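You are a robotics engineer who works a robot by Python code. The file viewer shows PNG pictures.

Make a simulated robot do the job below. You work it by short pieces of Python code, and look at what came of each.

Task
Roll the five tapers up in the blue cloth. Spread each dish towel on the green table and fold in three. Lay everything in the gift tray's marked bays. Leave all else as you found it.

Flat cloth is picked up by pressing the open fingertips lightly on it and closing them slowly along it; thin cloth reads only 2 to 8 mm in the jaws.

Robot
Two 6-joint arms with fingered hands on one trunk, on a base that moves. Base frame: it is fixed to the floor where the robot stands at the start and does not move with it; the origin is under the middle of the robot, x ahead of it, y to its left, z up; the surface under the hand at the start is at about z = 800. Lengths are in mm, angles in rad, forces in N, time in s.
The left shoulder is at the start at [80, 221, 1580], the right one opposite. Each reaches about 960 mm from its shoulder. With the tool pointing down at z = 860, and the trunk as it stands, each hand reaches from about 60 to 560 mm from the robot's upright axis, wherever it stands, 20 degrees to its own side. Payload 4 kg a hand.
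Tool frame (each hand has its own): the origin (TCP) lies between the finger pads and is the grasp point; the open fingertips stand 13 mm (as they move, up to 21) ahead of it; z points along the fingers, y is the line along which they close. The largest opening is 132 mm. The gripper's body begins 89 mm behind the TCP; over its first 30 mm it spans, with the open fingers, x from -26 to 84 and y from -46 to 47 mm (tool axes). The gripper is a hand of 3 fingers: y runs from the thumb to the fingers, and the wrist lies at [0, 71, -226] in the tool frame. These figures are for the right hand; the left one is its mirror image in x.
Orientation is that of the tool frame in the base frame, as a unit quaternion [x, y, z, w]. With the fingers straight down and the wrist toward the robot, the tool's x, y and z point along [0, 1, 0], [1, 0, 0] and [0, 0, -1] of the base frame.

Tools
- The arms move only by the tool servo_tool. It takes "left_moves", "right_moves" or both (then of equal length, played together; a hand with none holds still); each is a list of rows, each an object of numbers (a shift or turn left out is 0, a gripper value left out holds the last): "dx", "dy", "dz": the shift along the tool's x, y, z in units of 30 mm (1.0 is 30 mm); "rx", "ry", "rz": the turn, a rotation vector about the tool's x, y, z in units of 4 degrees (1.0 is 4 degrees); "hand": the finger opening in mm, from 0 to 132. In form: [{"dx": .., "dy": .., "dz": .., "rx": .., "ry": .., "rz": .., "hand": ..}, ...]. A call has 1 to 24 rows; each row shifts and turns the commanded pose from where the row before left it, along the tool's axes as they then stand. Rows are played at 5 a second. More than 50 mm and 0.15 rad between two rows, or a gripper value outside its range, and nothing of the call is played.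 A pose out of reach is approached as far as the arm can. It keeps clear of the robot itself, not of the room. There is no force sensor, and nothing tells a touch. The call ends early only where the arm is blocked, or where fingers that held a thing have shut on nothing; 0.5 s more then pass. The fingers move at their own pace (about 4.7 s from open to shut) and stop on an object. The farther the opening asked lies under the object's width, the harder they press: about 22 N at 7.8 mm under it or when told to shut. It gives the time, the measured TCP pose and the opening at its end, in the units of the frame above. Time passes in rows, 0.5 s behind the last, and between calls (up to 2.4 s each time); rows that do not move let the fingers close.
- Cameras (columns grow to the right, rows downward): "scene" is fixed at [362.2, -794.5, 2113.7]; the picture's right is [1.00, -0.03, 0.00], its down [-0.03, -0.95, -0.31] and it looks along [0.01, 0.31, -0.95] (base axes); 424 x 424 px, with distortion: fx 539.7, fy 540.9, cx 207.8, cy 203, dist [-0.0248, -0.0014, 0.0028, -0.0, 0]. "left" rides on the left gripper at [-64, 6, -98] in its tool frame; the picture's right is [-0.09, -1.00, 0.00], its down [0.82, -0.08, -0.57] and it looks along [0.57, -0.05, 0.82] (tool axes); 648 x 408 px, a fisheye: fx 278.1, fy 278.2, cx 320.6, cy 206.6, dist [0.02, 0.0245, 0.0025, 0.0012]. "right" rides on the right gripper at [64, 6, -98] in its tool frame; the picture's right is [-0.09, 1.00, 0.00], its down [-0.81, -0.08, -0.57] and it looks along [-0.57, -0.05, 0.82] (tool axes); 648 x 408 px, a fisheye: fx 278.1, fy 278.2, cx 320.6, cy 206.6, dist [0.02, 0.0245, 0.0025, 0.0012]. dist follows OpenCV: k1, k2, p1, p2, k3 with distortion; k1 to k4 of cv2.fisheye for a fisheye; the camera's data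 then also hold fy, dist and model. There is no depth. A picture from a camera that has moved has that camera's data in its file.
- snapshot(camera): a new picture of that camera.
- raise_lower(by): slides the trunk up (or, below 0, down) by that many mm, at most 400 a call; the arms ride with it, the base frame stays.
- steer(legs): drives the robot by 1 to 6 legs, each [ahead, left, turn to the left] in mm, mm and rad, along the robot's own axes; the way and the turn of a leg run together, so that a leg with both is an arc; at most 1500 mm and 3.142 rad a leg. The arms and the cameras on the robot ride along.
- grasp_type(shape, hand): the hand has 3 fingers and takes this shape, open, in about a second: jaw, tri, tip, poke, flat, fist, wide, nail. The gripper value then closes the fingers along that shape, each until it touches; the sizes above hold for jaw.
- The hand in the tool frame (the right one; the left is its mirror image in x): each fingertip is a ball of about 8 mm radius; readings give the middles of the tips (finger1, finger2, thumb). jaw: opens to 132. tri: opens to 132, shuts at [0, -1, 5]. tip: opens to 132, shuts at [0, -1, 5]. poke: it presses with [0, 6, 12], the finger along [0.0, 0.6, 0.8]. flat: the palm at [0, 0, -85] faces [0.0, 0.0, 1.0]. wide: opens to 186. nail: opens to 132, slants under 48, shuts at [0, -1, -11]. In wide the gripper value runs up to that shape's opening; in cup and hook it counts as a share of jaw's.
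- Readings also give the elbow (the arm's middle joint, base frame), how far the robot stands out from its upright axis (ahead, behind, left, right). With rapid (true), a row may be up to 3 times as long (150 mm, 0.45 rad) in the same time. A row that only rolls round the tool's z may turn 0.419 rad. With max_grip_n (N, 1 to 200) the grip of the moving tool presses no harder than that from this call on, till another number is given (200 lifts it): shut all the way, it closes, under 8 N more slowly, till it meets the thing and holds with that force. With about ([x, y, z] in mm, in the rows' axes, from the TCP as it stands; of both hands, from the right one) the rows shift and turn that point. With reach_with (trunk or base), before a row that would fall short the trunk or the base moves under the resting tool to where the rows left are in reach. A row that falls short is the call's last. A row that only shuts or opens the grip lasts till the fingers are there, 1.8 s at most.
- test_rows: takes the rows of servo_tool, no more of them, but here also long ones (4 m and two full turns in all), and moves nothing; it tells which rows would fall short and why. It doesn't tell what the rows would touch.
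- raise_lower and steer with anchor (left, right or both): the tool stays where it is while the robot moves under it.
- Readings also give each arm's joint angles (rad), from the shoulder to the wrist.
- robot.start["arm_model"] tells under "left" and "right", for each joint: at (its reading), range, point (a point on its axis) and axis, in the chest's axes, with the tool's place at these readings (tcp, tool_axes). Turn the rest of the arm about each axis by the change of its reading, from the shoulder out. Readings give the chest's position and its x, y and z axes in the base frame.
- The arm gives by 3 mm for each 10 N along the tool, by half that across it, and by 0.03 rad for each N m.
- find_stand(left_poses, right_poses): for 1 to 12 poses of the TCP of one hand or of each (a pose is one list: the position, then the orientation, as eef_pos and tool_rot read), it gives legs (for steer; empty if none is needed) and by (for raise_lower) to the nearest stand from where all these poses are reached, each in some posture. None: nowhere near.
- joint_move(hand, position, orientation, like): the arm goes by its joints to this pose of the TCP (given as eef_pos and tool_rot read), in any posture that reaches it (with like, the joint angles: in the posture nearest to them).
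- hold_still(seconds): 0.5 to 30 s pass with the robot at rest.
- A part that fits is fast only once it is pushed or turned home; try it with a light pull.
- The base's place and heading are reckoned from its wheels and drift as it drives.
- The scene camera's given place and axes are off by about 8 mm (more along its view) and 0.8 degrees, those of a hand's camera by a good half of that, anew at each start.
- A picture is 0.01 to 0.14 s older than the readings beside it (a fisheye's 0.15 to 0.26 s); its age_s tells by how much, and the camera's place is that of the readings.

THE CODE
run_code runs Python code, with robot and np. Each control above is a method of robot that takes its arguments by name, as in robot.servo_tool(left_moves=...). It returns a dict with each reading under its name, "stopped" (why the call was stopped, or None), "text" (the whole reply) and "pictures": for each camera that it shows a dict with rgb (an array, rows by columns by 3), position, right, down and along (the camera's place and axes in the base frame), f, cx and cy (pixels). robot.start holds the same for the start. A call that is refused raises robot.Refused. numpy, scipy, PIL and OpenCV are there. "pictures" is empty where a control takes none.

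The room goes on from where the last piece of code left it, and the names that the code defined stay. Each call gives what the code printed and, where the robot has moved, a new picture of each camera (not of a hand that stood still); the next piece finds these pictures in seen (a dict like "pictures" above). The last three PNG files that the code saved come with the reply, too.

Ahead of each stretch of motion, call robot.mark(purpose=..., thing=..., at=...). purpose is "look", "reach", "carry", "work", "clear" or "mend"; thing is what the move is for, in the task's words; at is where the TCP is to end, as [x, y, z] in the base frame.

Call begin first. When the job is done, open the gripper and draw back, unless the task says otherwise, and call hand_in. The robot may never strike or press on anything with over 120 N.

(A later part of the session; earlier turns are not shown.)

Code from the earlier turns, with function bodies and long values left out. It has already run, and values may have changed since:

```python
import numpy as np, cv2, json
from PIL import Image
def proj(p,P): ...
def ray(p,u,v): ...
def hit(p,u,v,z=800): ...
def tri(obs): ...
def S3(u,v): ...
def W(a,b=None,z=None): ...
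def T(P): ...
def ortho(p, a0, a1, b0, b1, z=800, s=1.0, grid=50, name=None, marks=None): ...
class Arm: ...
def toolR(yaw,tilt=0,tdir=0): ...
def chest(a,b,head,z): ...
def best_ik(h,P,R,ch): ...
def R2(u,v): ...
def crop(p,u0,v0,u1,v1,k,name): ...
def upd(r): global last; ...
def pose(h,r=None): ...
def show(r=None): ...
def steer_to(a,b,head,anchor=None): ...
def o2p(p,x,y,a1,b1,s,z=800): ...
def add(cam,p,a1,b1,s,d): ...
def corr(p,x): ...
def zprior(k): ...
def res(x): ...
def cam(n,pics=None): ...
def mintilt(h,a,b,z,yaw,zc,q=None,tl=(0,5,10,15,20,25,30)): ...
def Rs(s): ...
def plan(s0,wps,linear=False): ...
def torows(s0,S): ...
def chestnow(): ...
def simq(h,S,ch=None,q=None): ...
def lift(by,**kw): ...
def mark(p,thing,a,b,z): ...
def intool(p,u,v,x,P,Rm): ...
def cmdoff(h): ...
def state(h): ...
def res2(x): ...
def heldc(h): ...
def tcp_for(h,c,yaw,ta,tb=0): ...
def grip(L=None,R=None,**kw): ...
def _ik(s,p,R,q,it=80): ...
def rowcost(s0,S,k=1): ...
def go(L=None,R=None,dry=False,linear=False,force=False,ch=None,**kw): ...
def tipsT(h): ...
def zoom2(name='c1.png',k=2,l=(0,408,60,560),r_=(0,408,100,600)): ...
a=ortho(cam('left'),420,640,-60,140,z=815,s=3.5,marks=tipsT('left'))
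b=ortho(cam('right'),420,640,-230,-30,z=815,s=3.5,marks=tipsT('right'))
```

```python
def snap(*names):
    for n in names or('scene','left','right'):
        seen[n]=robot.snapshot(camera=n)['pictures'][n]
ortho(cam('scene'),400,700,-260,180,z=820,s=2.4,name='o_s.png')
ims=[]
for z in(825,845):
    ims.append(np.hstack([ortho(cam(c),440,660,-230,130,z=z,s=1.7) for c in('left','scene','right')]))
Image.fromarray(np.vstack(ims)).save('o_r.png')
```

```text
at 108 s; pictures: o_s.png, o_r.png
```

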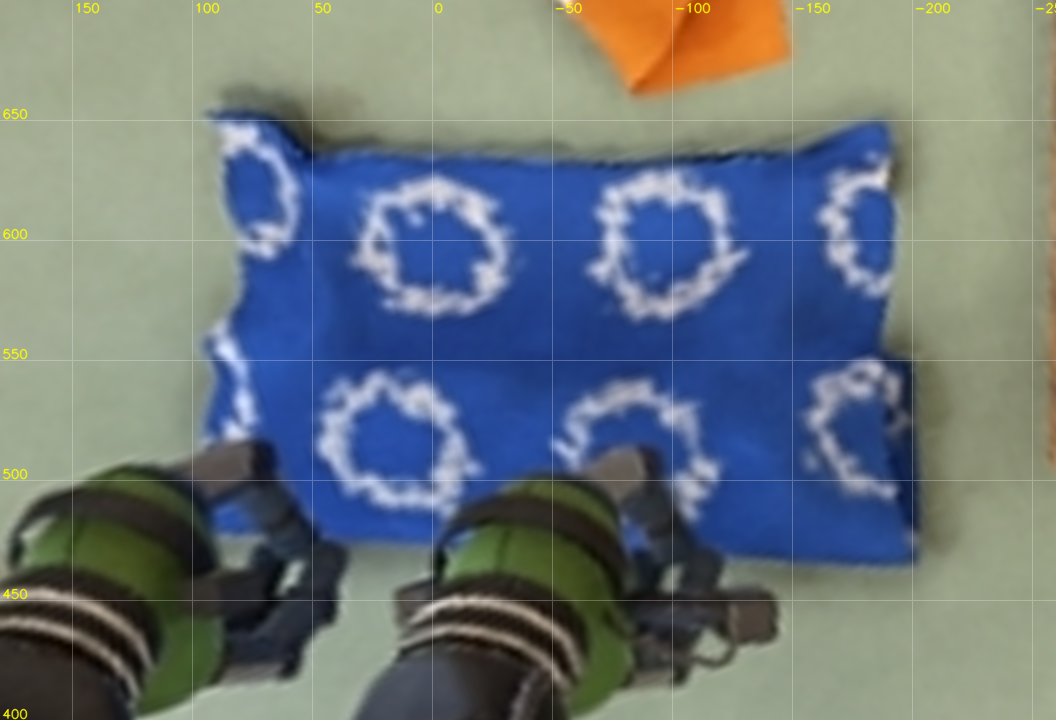

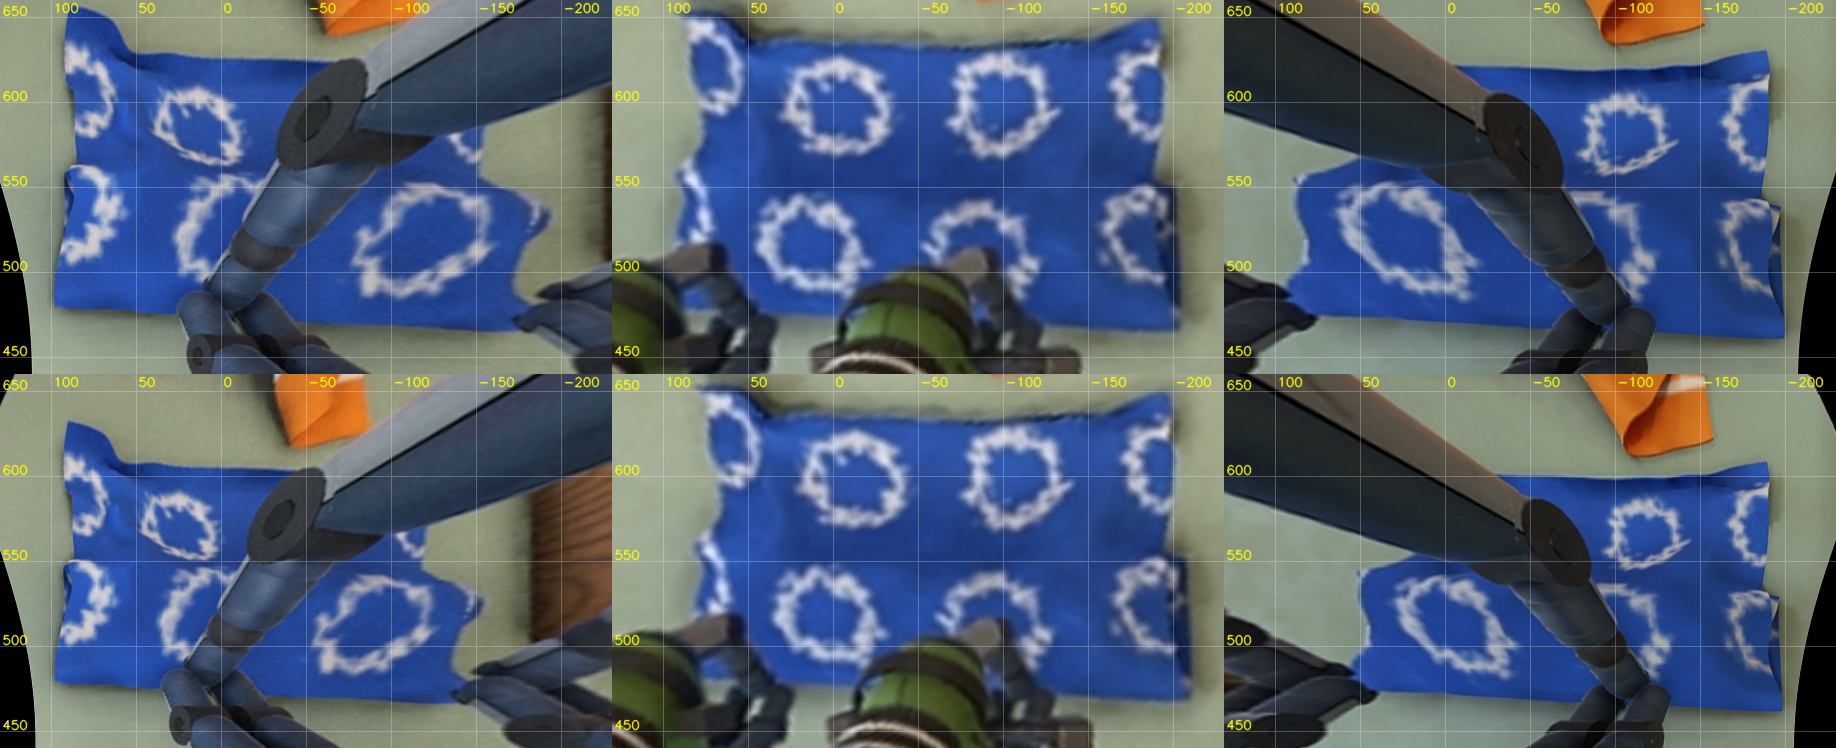

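```python
mark('work','blue cloth roll',548,-124,848)
r=go([dict(n=4,a=504,b=26,z=847),dict(n=6,a=554,z=848)],[dict(n=4,a=497,b=-122,z=847),dict(n=6,a=548,z=848)]);show();print(cmdoff('left'),cmdoff('right'))
snap();ortho(cam('scene'),400,700,-260,180,z=820,s=2.4,name='o_s.png');
```

```text
left T [553.8  25.9 848.7] yaw 180.0 z [-0.  0. -1.] w 0.0 q [-0.291, 0.101, 1.491, -0.23, -0.929, -2.779]
right T [ 548.  -121.8  847.7] yaw -179.9 z [ 0. -0. -1.] w 0.0 q [-0.417, 0.136, 1.443, -0.33, -0.951, -2.62]
t 111.9 base [-27.4, -71.3, -0.377] chest [-24.8, -72.5, 1475.2] stopped None
[-0.09142053  0.20413626 -0.40158389] [1.00312516e+00 3.27342353e-01 7.77897558e-04]
at 112 s; pictures: scene, right, left, o_s.png
```

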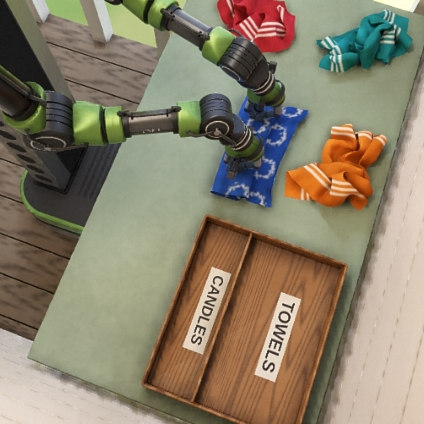

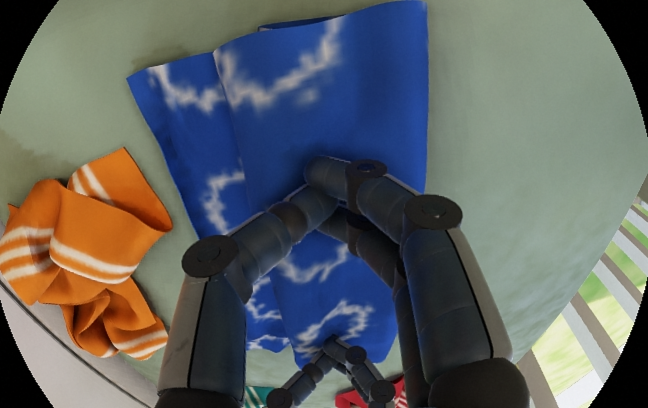

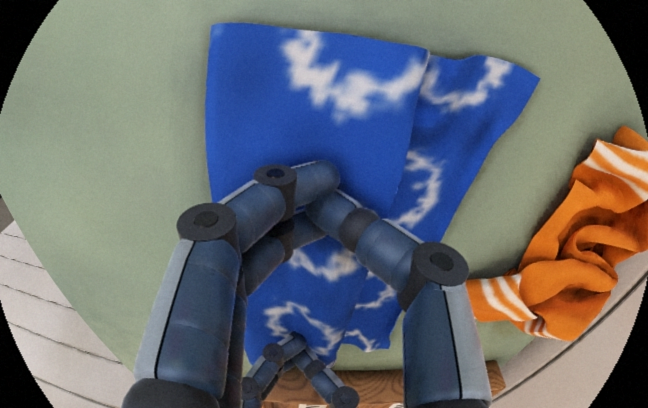

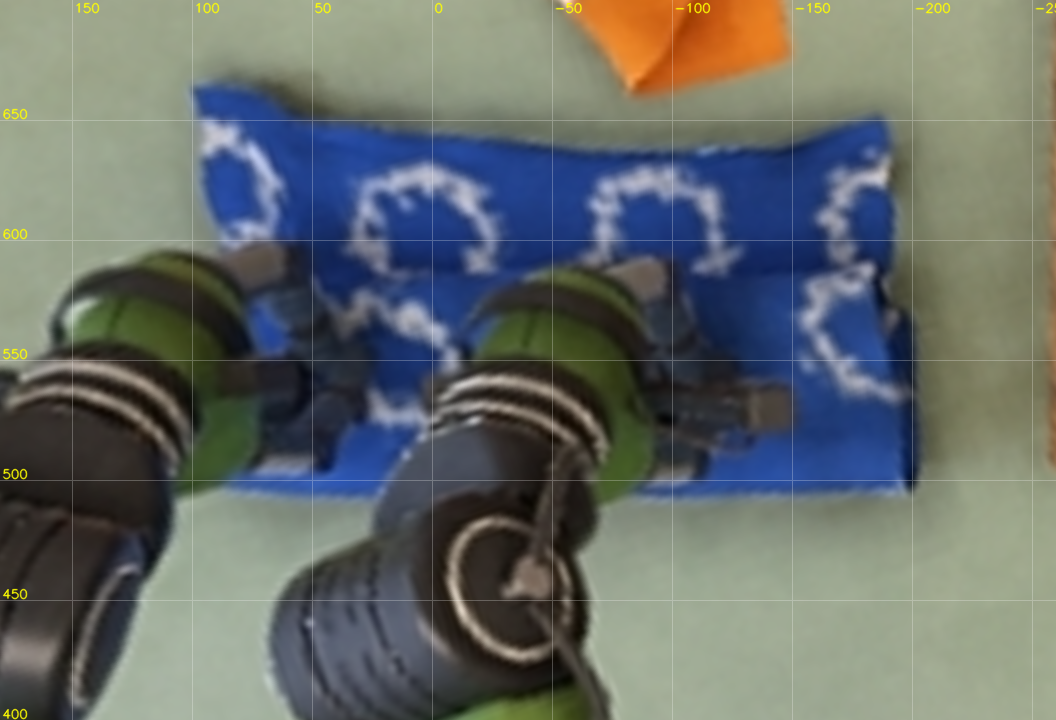

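```python
mark('work','blue cloth roll',604,-122,839)
r=go([dict(n=3,a=582,z=844),dict(n=4,a=608,z=838)],[dict(n=3,a=577,z=844),dict(n=4,a=604,z=838)]);print(cmdoff('left'),cmdoff('right'))
r=go([dict(n=3,a=600,z=868),dict(n=4,a=545,z=868)],[dict(n=3,a=596,z=868),dict(n=4,a=542,z=868)]);show()
snap();ortho(cam('scene'),400,700,-260,180,z=820,s=2.4,name='o_s.png');
```

```text
[-0.05460808  0.11115861  0.49841611] [0.11164555 0.14646448 0.29981523]
left T [544.1  25.8 867.5] yaw 180.0 z [-0.  0. -1.] w 0.0 q [-0.298, 0.072, 1.581, -0.227, -0.988, -2.787]
right T [ 541.7 -121.3  867.5] yaw -179.9 z [ 0. -0. -1.] w 0.0 q [-0.424, 0.115, 1.527, -0.323, -1.012, -2.635]
t 117.6 base [-27.4, -71.3, -0.377] chest [-24.2, -72.6, 1475.2] stopped None
at 118 s; pictures: scene, right, left, o_s.png
```

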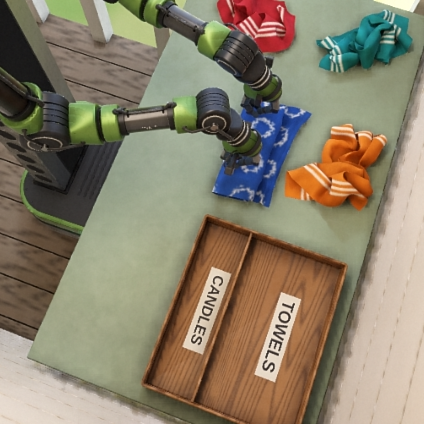

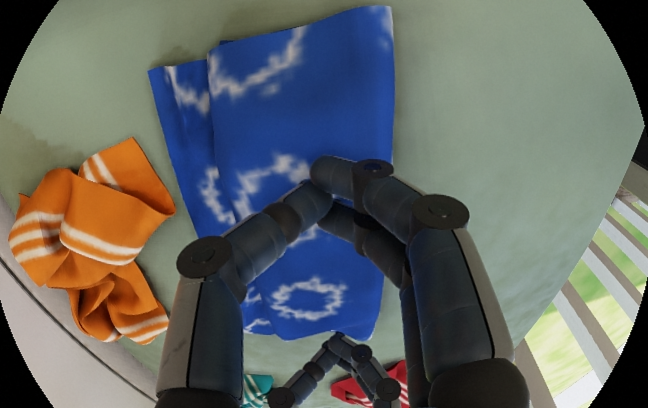

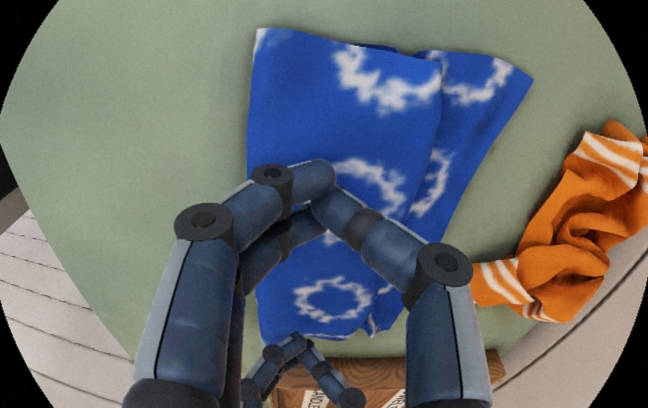

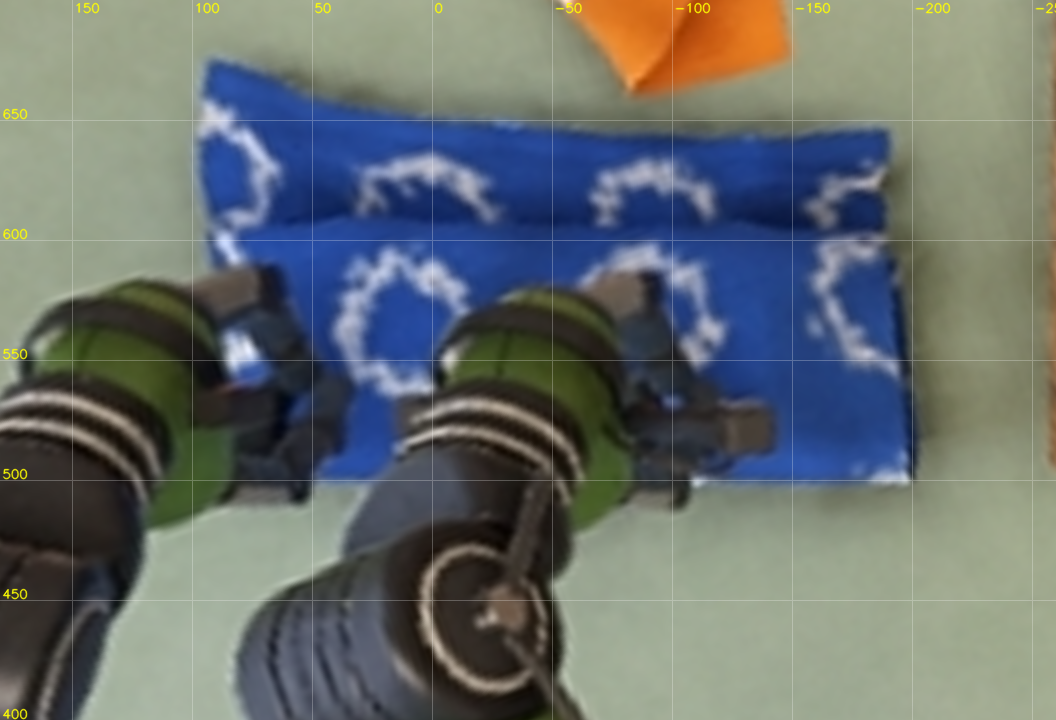

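```python
a=ortho(cam('left'),470,700,-60,140,z=805,s=3.5);b=ortho(cam('right'),470,700,-230,-30,z=805,s=3.5)
Image.fromarray(np.hstack([a,b])).save('o_r.png')
```

```text
at 118 s; pictures: o_r.png
```

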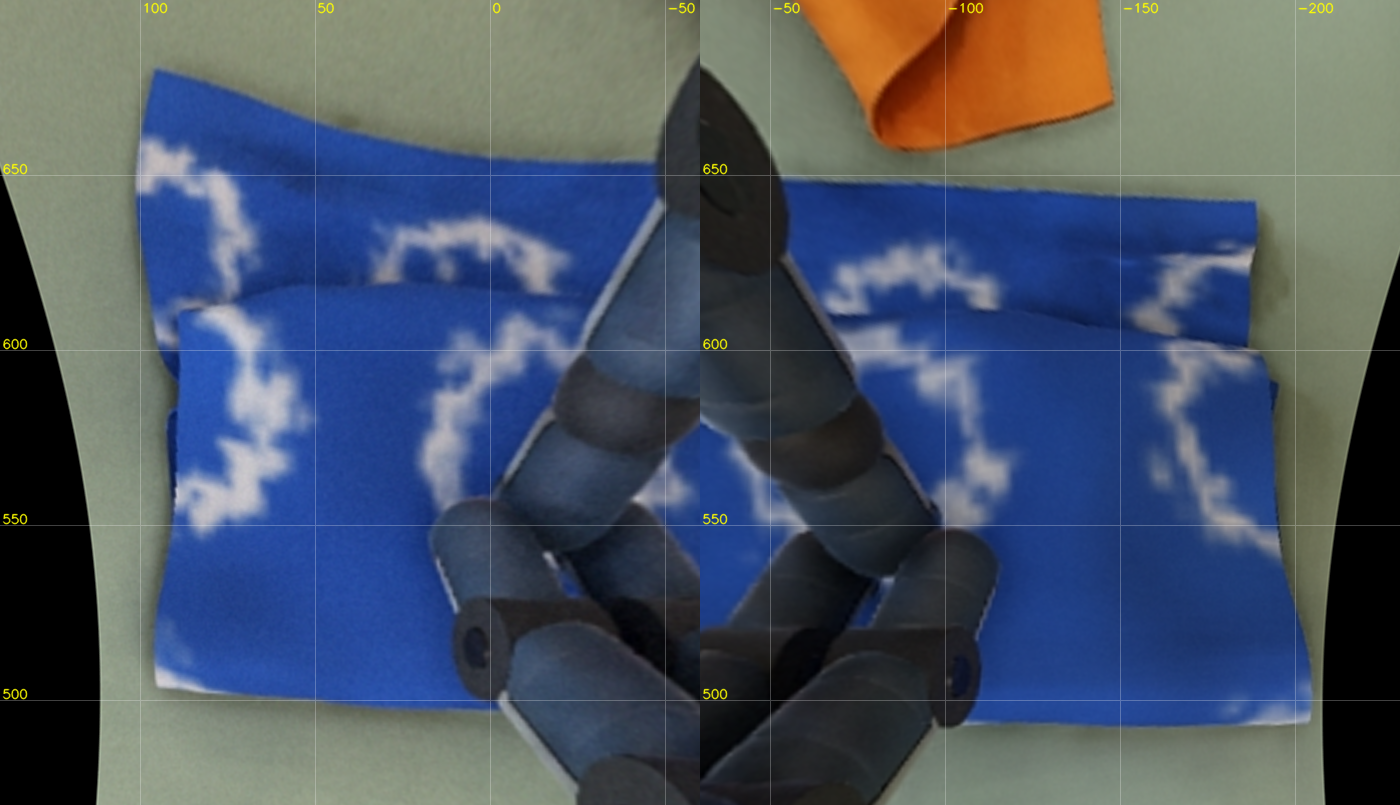

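```python
mark('mend','blue cloth',632,-166,813.5)
r=go([dict(n=5,a=646,b=60,z=852,h=24),dict(n=4,a=650,b=62,z=813.5)],[dict(n=5,a=630,b=-163,z=852,h=24),dict(n=4,a=632,b=-166,z=813.5)]);show()
r=grip(L=0,R=0)
r=go([dict(n=4,a=650,z=850)],[dict(n=4,a=634,z=850)]);show()
```

```text
left T [649.9  61.3 815.1] yaw 180.0 z [-0.  0. -1.] w 25.2 q [-0.169, 0.38, 1.009, -0.166, -0.703, -2.887]
right T [ 632.9 -165.5  815. ] yaw -179.7 z [ 0. -0. -1.] w 23.9 q [-0.265, 0.353, 1.049, -0.258, -0.735, -2.744]
t 120.1 base [-27.4, -71.3, -0.377] chest [-24.4, -72.5, 1475.3] stopped None
left T [649.7  61.9 849.6] yaw 180.0 z [-0.  0. -1.] w 0.0 q [-0.169, 0.349, 1.161, -0.147, -0.822, -2.915]
right T [ 633.8 -166.   850.1] yaw -179.9 z [ 0. -0. -1.] w 0.0 q [-0.265, 0.326, 1.196, -0.23, -0.85, -2.784]
t 123.8 base [-27.4, -71.3, -0.377] chest [-23.3, -73.0, 1475.2] stopped None
at 124 s; pictures: scene, right, left
```

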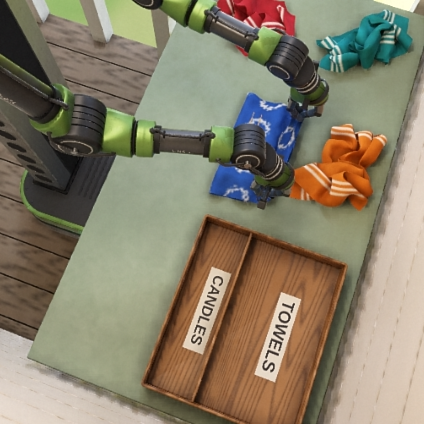

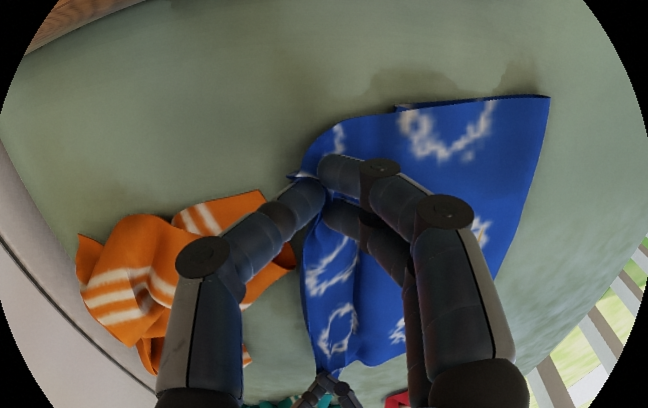

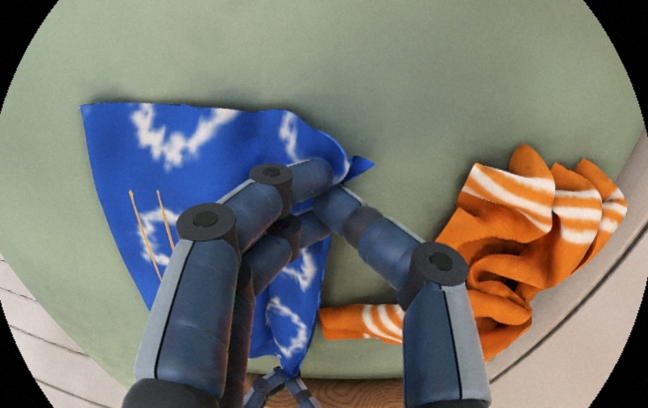

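```python
mark('mend','blue cloth',300,-160,818)
r=go([dict(n=4,a=615,z=945),dict(n=4,a=510,b=64,z=985),dict(n=4,a=385,b=66,z=945),dict(n=5,a=312,b=68,z=819)],
     [dict(n=4,a=605,z=948),dict(n=4,a=505,b=-164,z=990),dict(n=4,a=378,b=-162,z=948),dict(n=5,a=302,b=-160,z=819)]);show()
```

```text
left T [311.5  66.3 819. ] yaw 180.0 z [ 0. -0. -1.] w 0.0 q [-0.456, -0.525, 1.95, -0.394, -0.817, -2.508]
right T [ 301.6 -159.6  818.9] yaw -179.9 z [ 0.  0. -1.] w 0.0 q [-0.742, -0.463, 1.915, -0.553, -0.97, -2.192]
t 127.8 base [-27.4, -71.4, -0.377] chest [-27.1, -72.1, 1475.2] stopped None
at 128 s; pictures: scene, right, left
```

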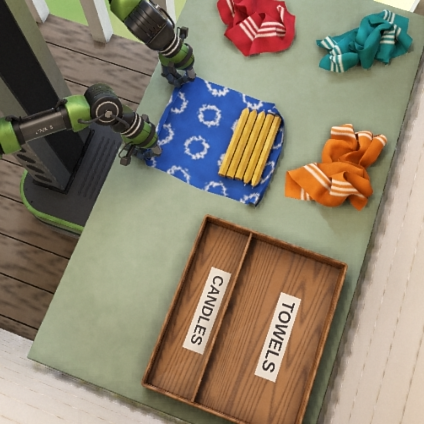

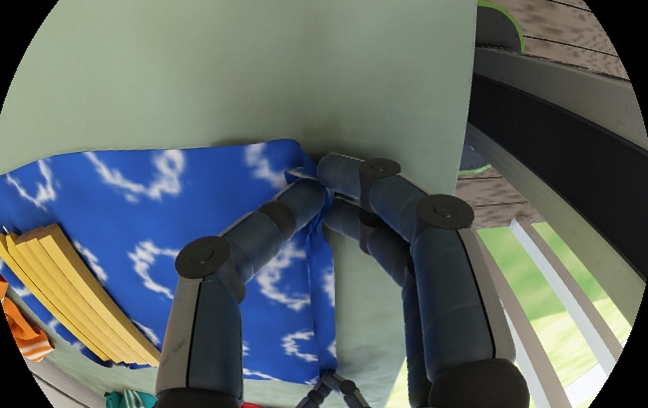

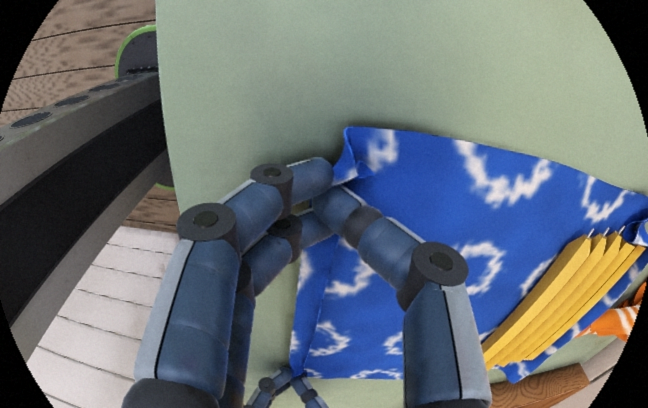

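```python
ortho(cam('scene'),230,720,-260,180,z=810,s=2.4,name='o_s.png')
zoom2(k=3,l=(120,408,400,648),r_=(120,408,0,248))
```

```text
at 128 s; pictures: o_s.png, c1.png
```

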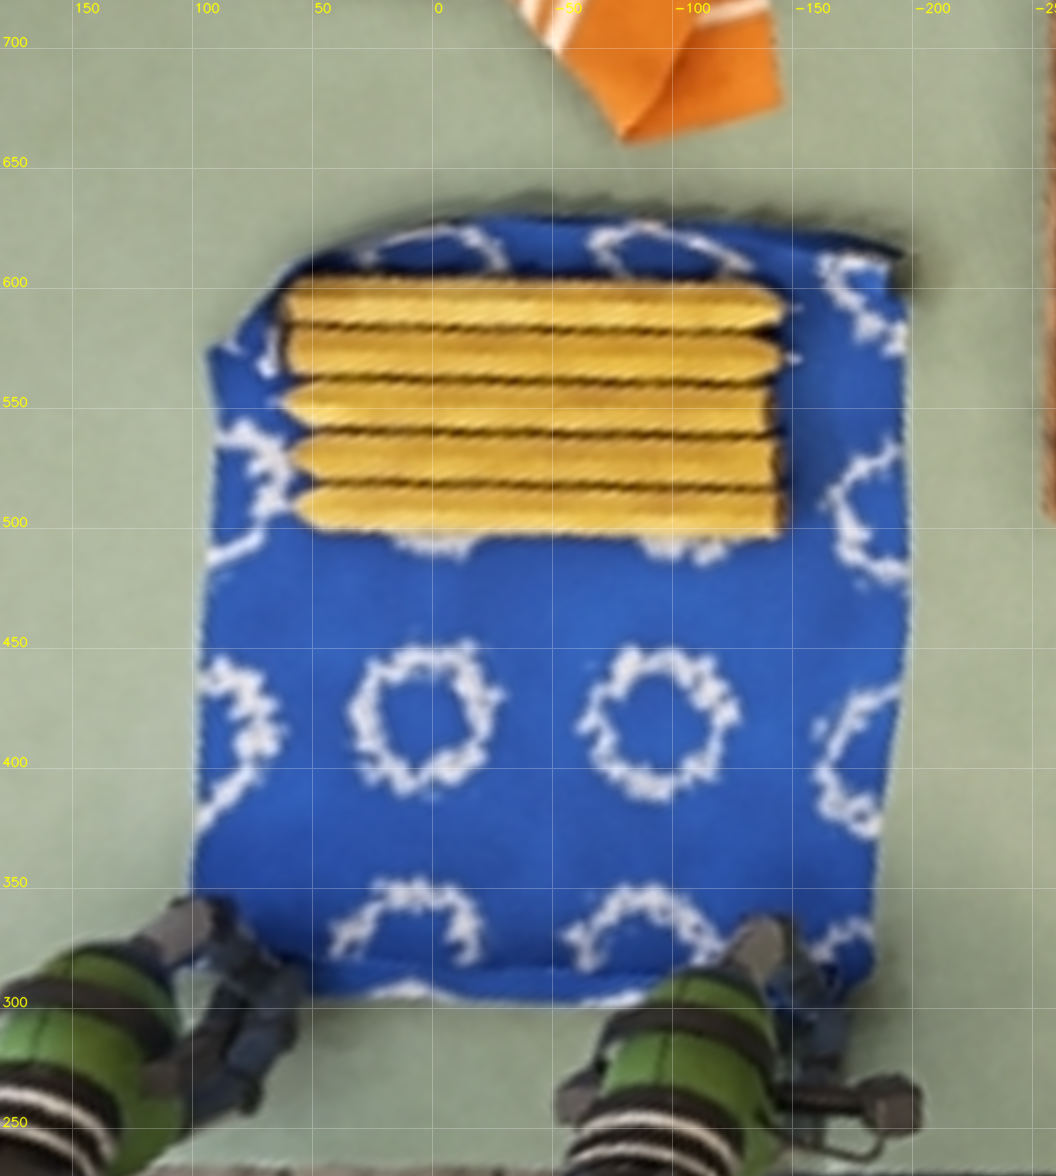

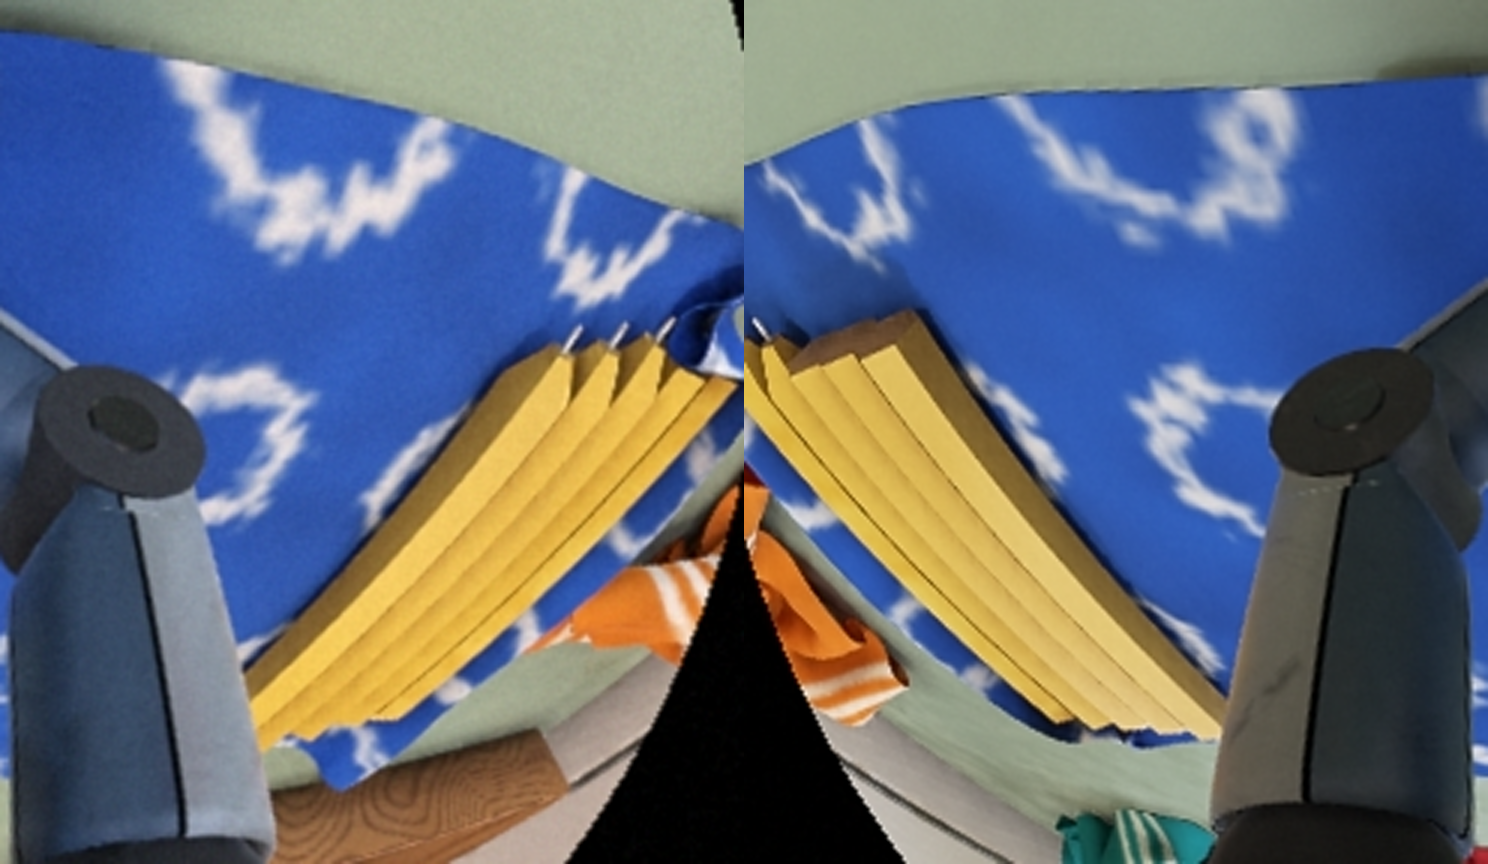

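```python
mark('mend','blue cloth',622,-120,862)
r=go([dict(n=1,z=817),dict(n=3,a=301,h=14),dict(n=5,a=266,z=816.5),dict(n=3,a=290,z=862,h=34),dict(n=9,a=622,b=25,z=865)],
     [dict(n=1,z=817),dict(n=3,a=291,h=14),dict(n=5,a=258,z=816.5),dict(n=3,a=282,z=862,h=34),dict(n=9,a=622,b=-125,z=865)]);show()
```

```text
left T [622.4  24.3 865.8] yaw 180.0 z [-0.  0. -1.] w 33.8 q [-0.255, 0.284, 1.3, -0.204, -0.915, -2.822]
right T [ 621.5 -125.2  864.6] yaw -179.9 z [-0.  0. -1.] w 34.1 q [-0.347, 0.323, 1.243, -0.279, -0.913, -2.693]
t 132.8 base [-27.4, -71.3, -0.377] chest [-23.6, -72.9, 1475.2] stopped None
at 133 s; pictures: scene, right, left
```

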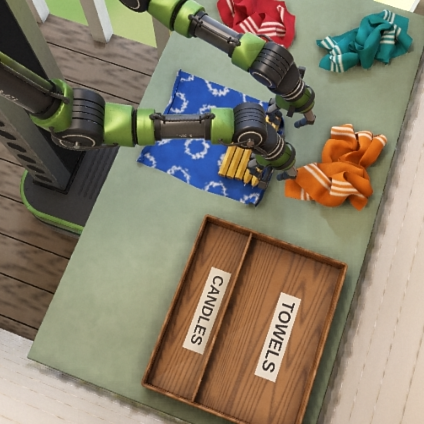

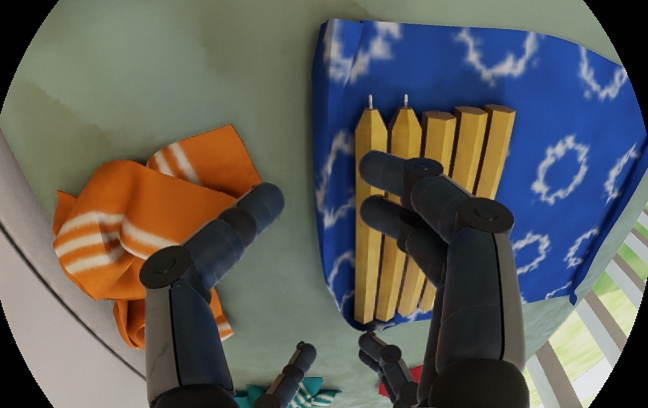

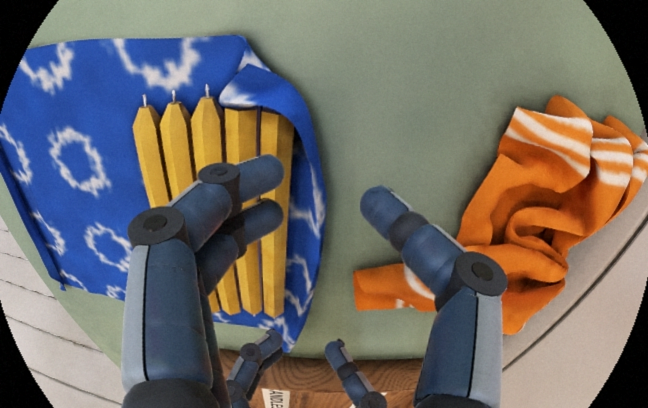

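```python
ims=[]
for z in(810,830):
    ims.append(np.hstack([ortho(cam(c),480,680,-220,120,z=z,s=2.7) for c in('left','right')]))
Image.fromarray(np.vstack(ims)).save('o_r.png')
ortho(cam('scene'),230,720,-260,180,z=803,s=2,name='o_s.png')
zoom2(k=3,l=(10,380,150,400),r_=(10,380,250,500))
```

```text
at 133 s; pictures: o_r.png, o_s.png, c1.png
```

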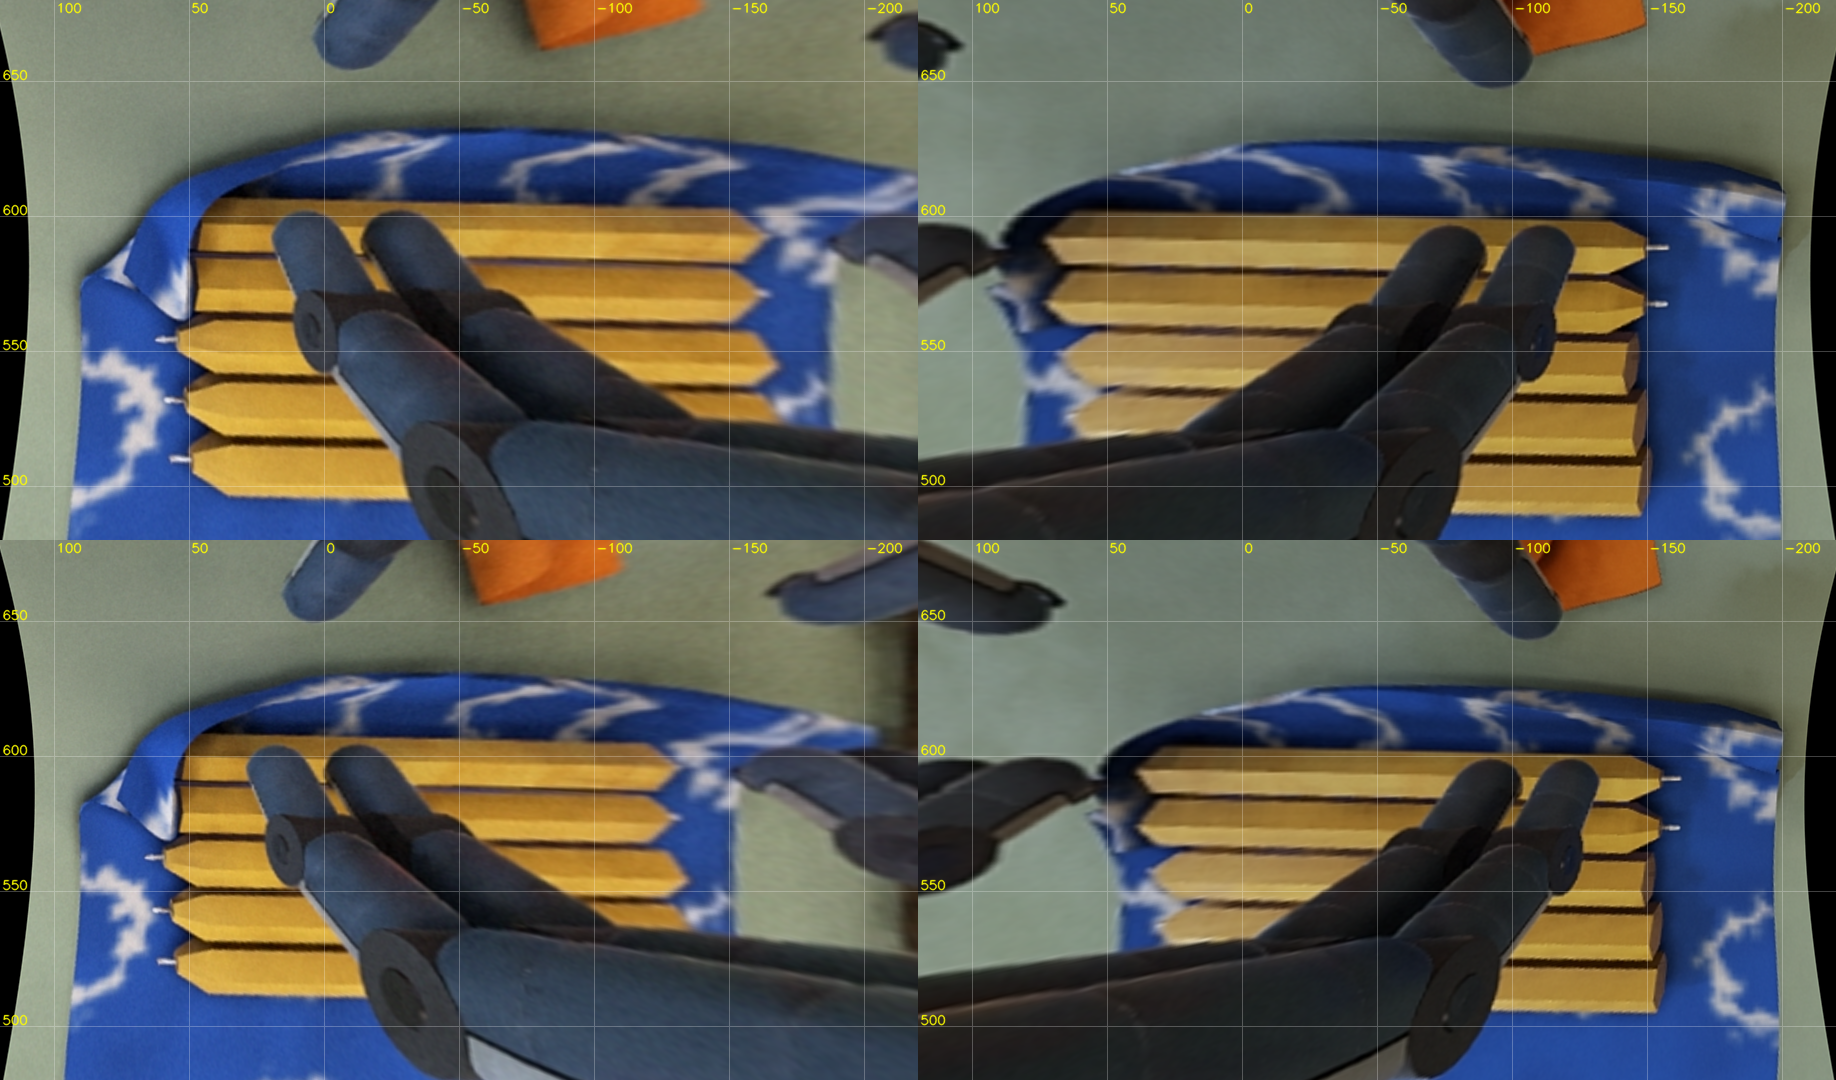

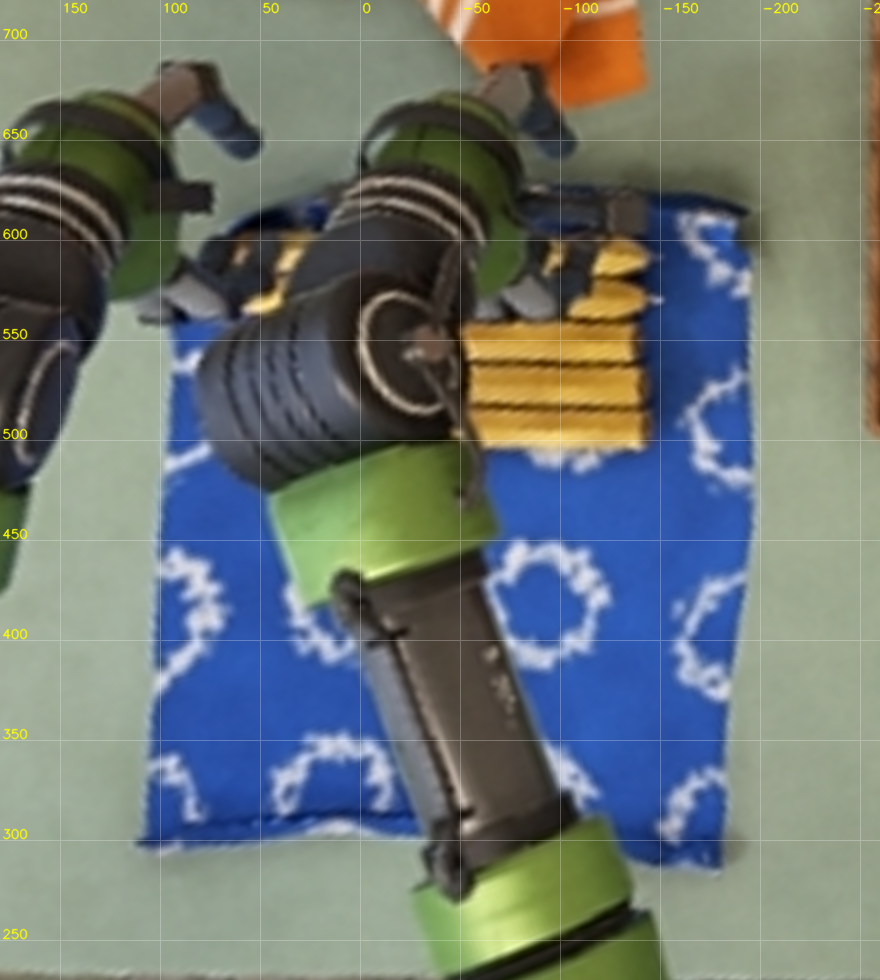

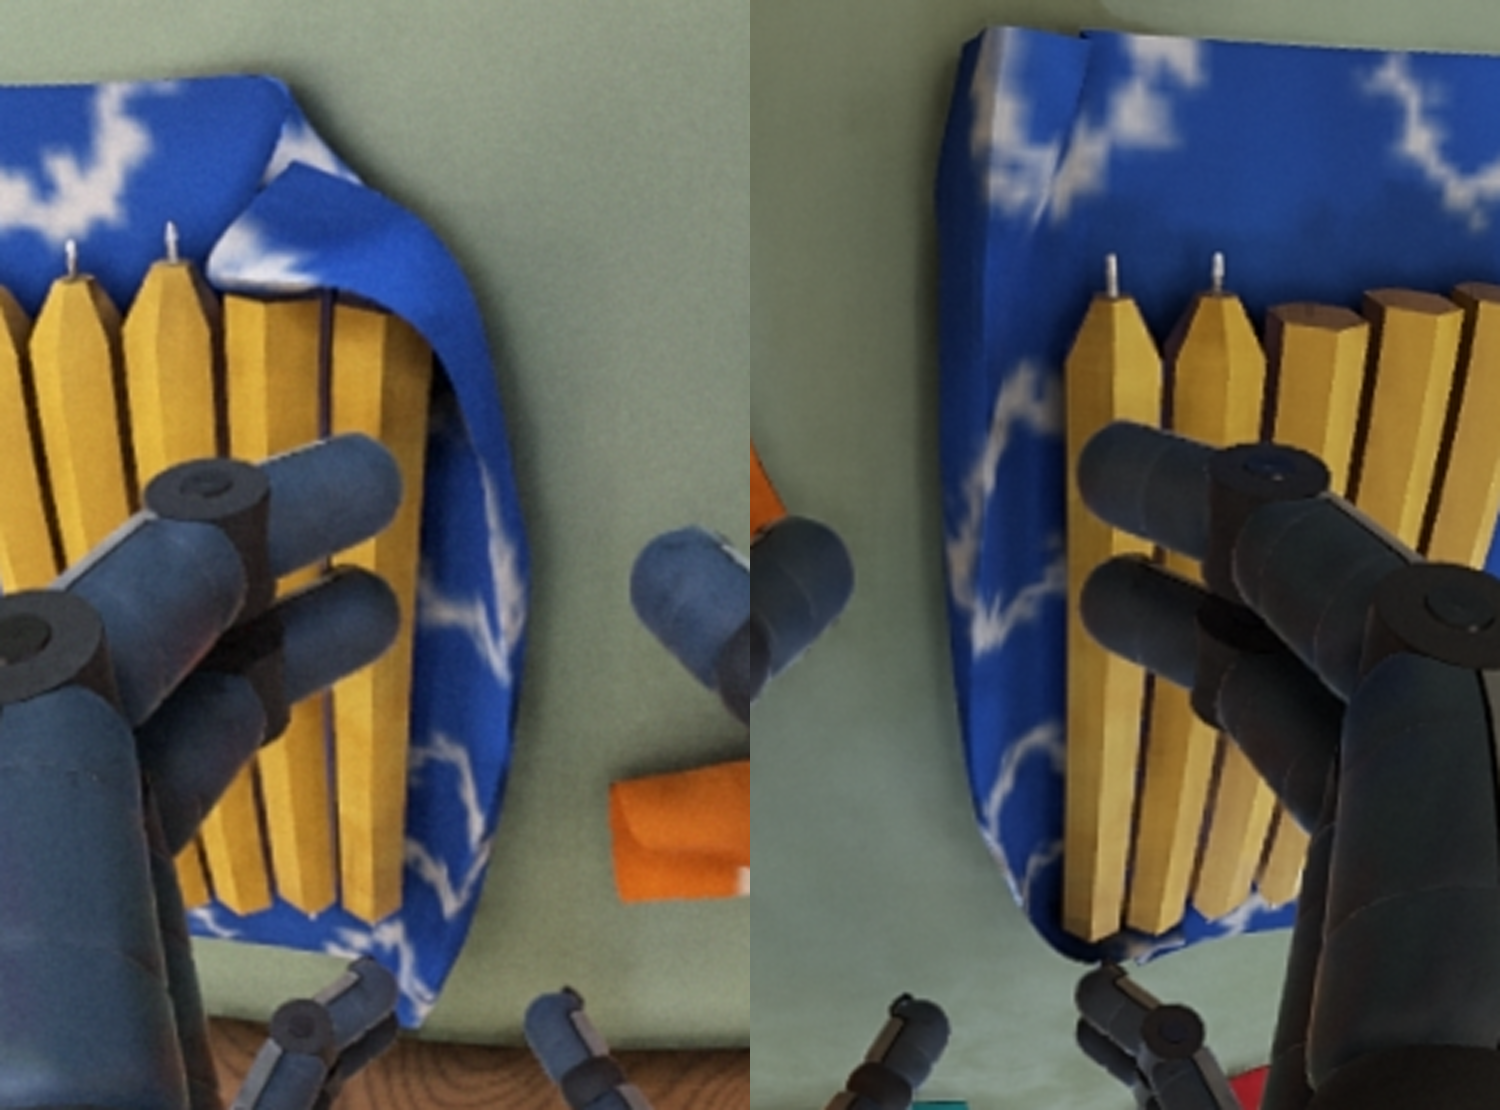

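```python
mark('mend','blue cloth',627,-120,820)
r=go([dict(n=5,a=629,b=12,z=829,h=24),dict(n=3,a=628,z=820,h=0),dict(n=3,a=626)],[dict(n=5,a=628,b=-140,z=829,h=24),dict(n=3,a=627,z=820,h=0),dict(n=3,a=625)]);show()
r=go([dict(n=3,a=612,z=845)],[dict(n=3,a=610,z=845)]);show()
```

```text
left T [626.2  12.3 821.5] yaw 180.0 z [-0.  0. -1.] w 0.0 q [-0.276, 0.33, 1.103, -0.253, -0.77, -2.747]
right T [ 626.  -139.5  820.1] yaw -179.9 z [ 0.  0. -1.] w 0.0 q [-0.318, 0.347, 1.073, -0.293, -0.766, -2.677]
t 135.6 base [-27.4, -71.3, -0.377] chest [-23.7, -72.9, 1475.2] stopped None
left T [612.1  12.  844.1] yaw 180.0 z [-0.  0. -1.] w 0.0 q [-0.286, 0.272, 1.255, -0.239, -0.862, -2.766]
right T [ 609.5 -139.7  844.2] yaw -179.9 z [ 0.  0. -1.] w 0.0 q [-0.328, 0.279, 1.244, -0.274, -0.866, -2.704]
t 137.9 base [-27.4, -71.3, -0.377] chest [-23.4, -73.0, 1475.2] stopped None
at 138 s; pictures: scene, right, left
```

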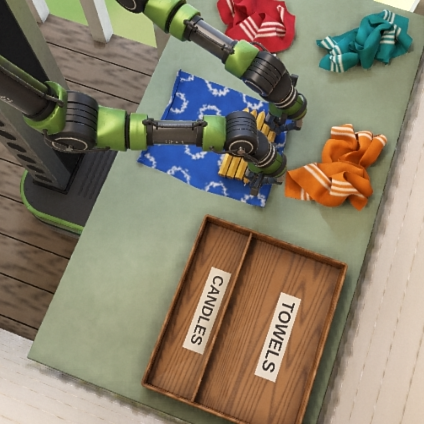

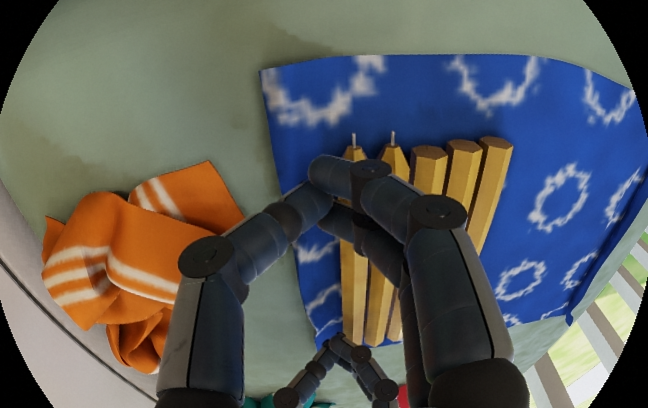

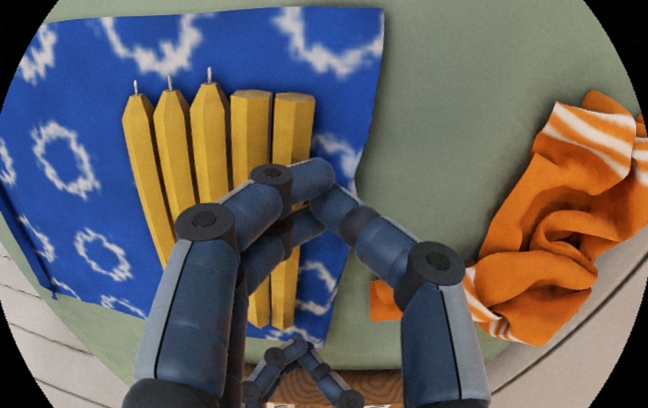

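```python
a=ortho(cam('left'),480,680,-60,140,z=805,s=3.5);b=ortho(cam('right'),480,680,-230,-30,z=805,s=3.5)
Image.fromarray(np.hstack([a,b])).save('o_r.png')
```

```text
at 138 s; pictures: o_r.png
```

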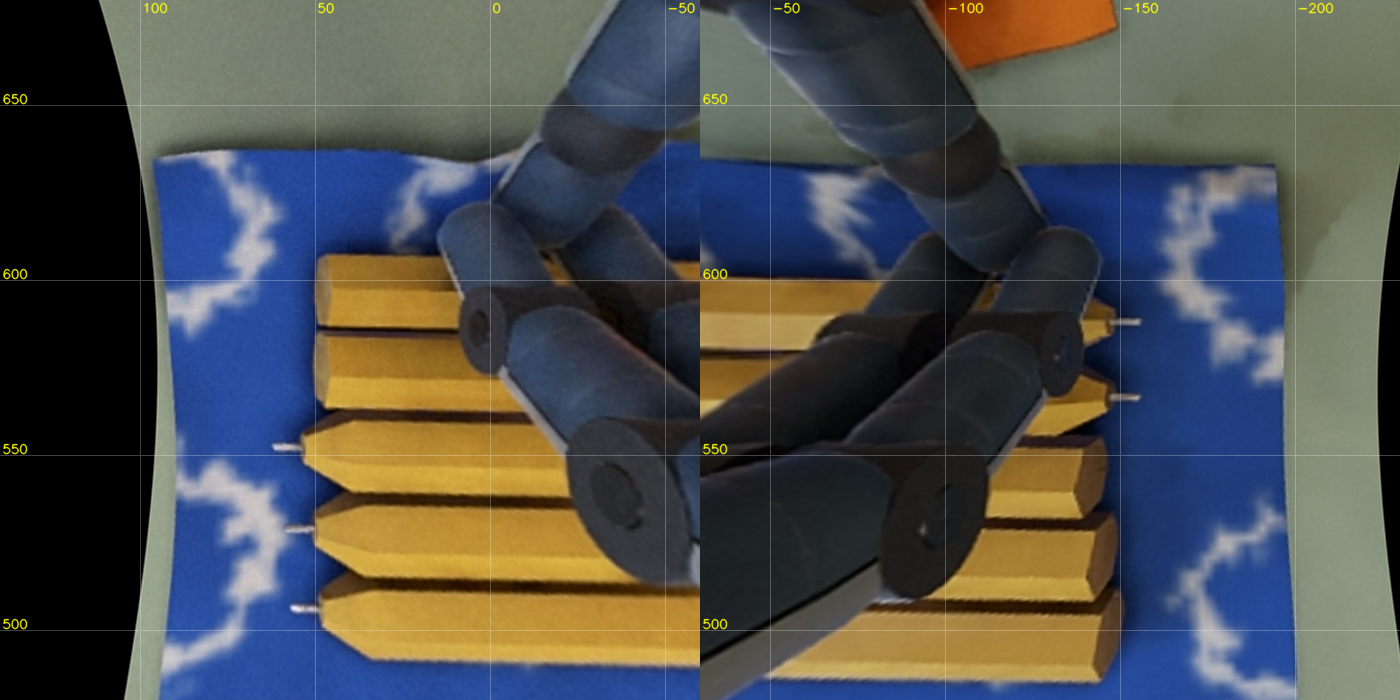

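```python
mark('mend','blue cloth',618,-176,814)
r=go([dict(n=5,a=620,b=72,z=842,h=24),dict(n=4,a=621,b=73,z=814)],[dict(n=5,a=617,b=-175,z=842,h=24),dict(n=4,a=618,b=-176,z=814)]);show()
r=go([dict(n=4,a=615,h=0),dict(n=2)],[dict(n=4,a=612,h=0),dict(n=2)],linear=True)
r=go([dict(n=3,a=606,b=74,z=842)],[dict(n=3,a=603,b=-177,z=842)]);show()
```

```text
left T [620.6  72.8 814.8] yaw 180.0 z [-0.  0. -1.] w 25.2 q [-0.157, 0.278, 1.159, -0.147, -0.75, -2.916]
right T [ 618.4 -176.2  814.7] yaw -179.9 z [-0.  0. -1.] w 25.2 q [-0.25, 0.295, 1.133, -0.23, -0.756, -2.775]
t 142.2 base [-27.4, -71.3, -0.377] chest [-24.0, -72.6, 1475.2] stopped None
left T [606.   73.3 841.7] yaw 180.0 z [-0.  0. -1.] w 0.0 q [-0.161, 0.216, 1.323, -0.134, -0.852, -2.934]
right T [ 603.2 -176.1  841.4] yaw -179.9 z [ 0.  0. -1.] w 0.0 q [-0.258, 0.232, 1.3, -0.216, -0.859, -2.796]
t 145.4 base [-27.4, -71.3, -0.377] chest [-24.0, -72.8, 1475.1] stopped None
at 145 s; pictures: scene, right, left
```

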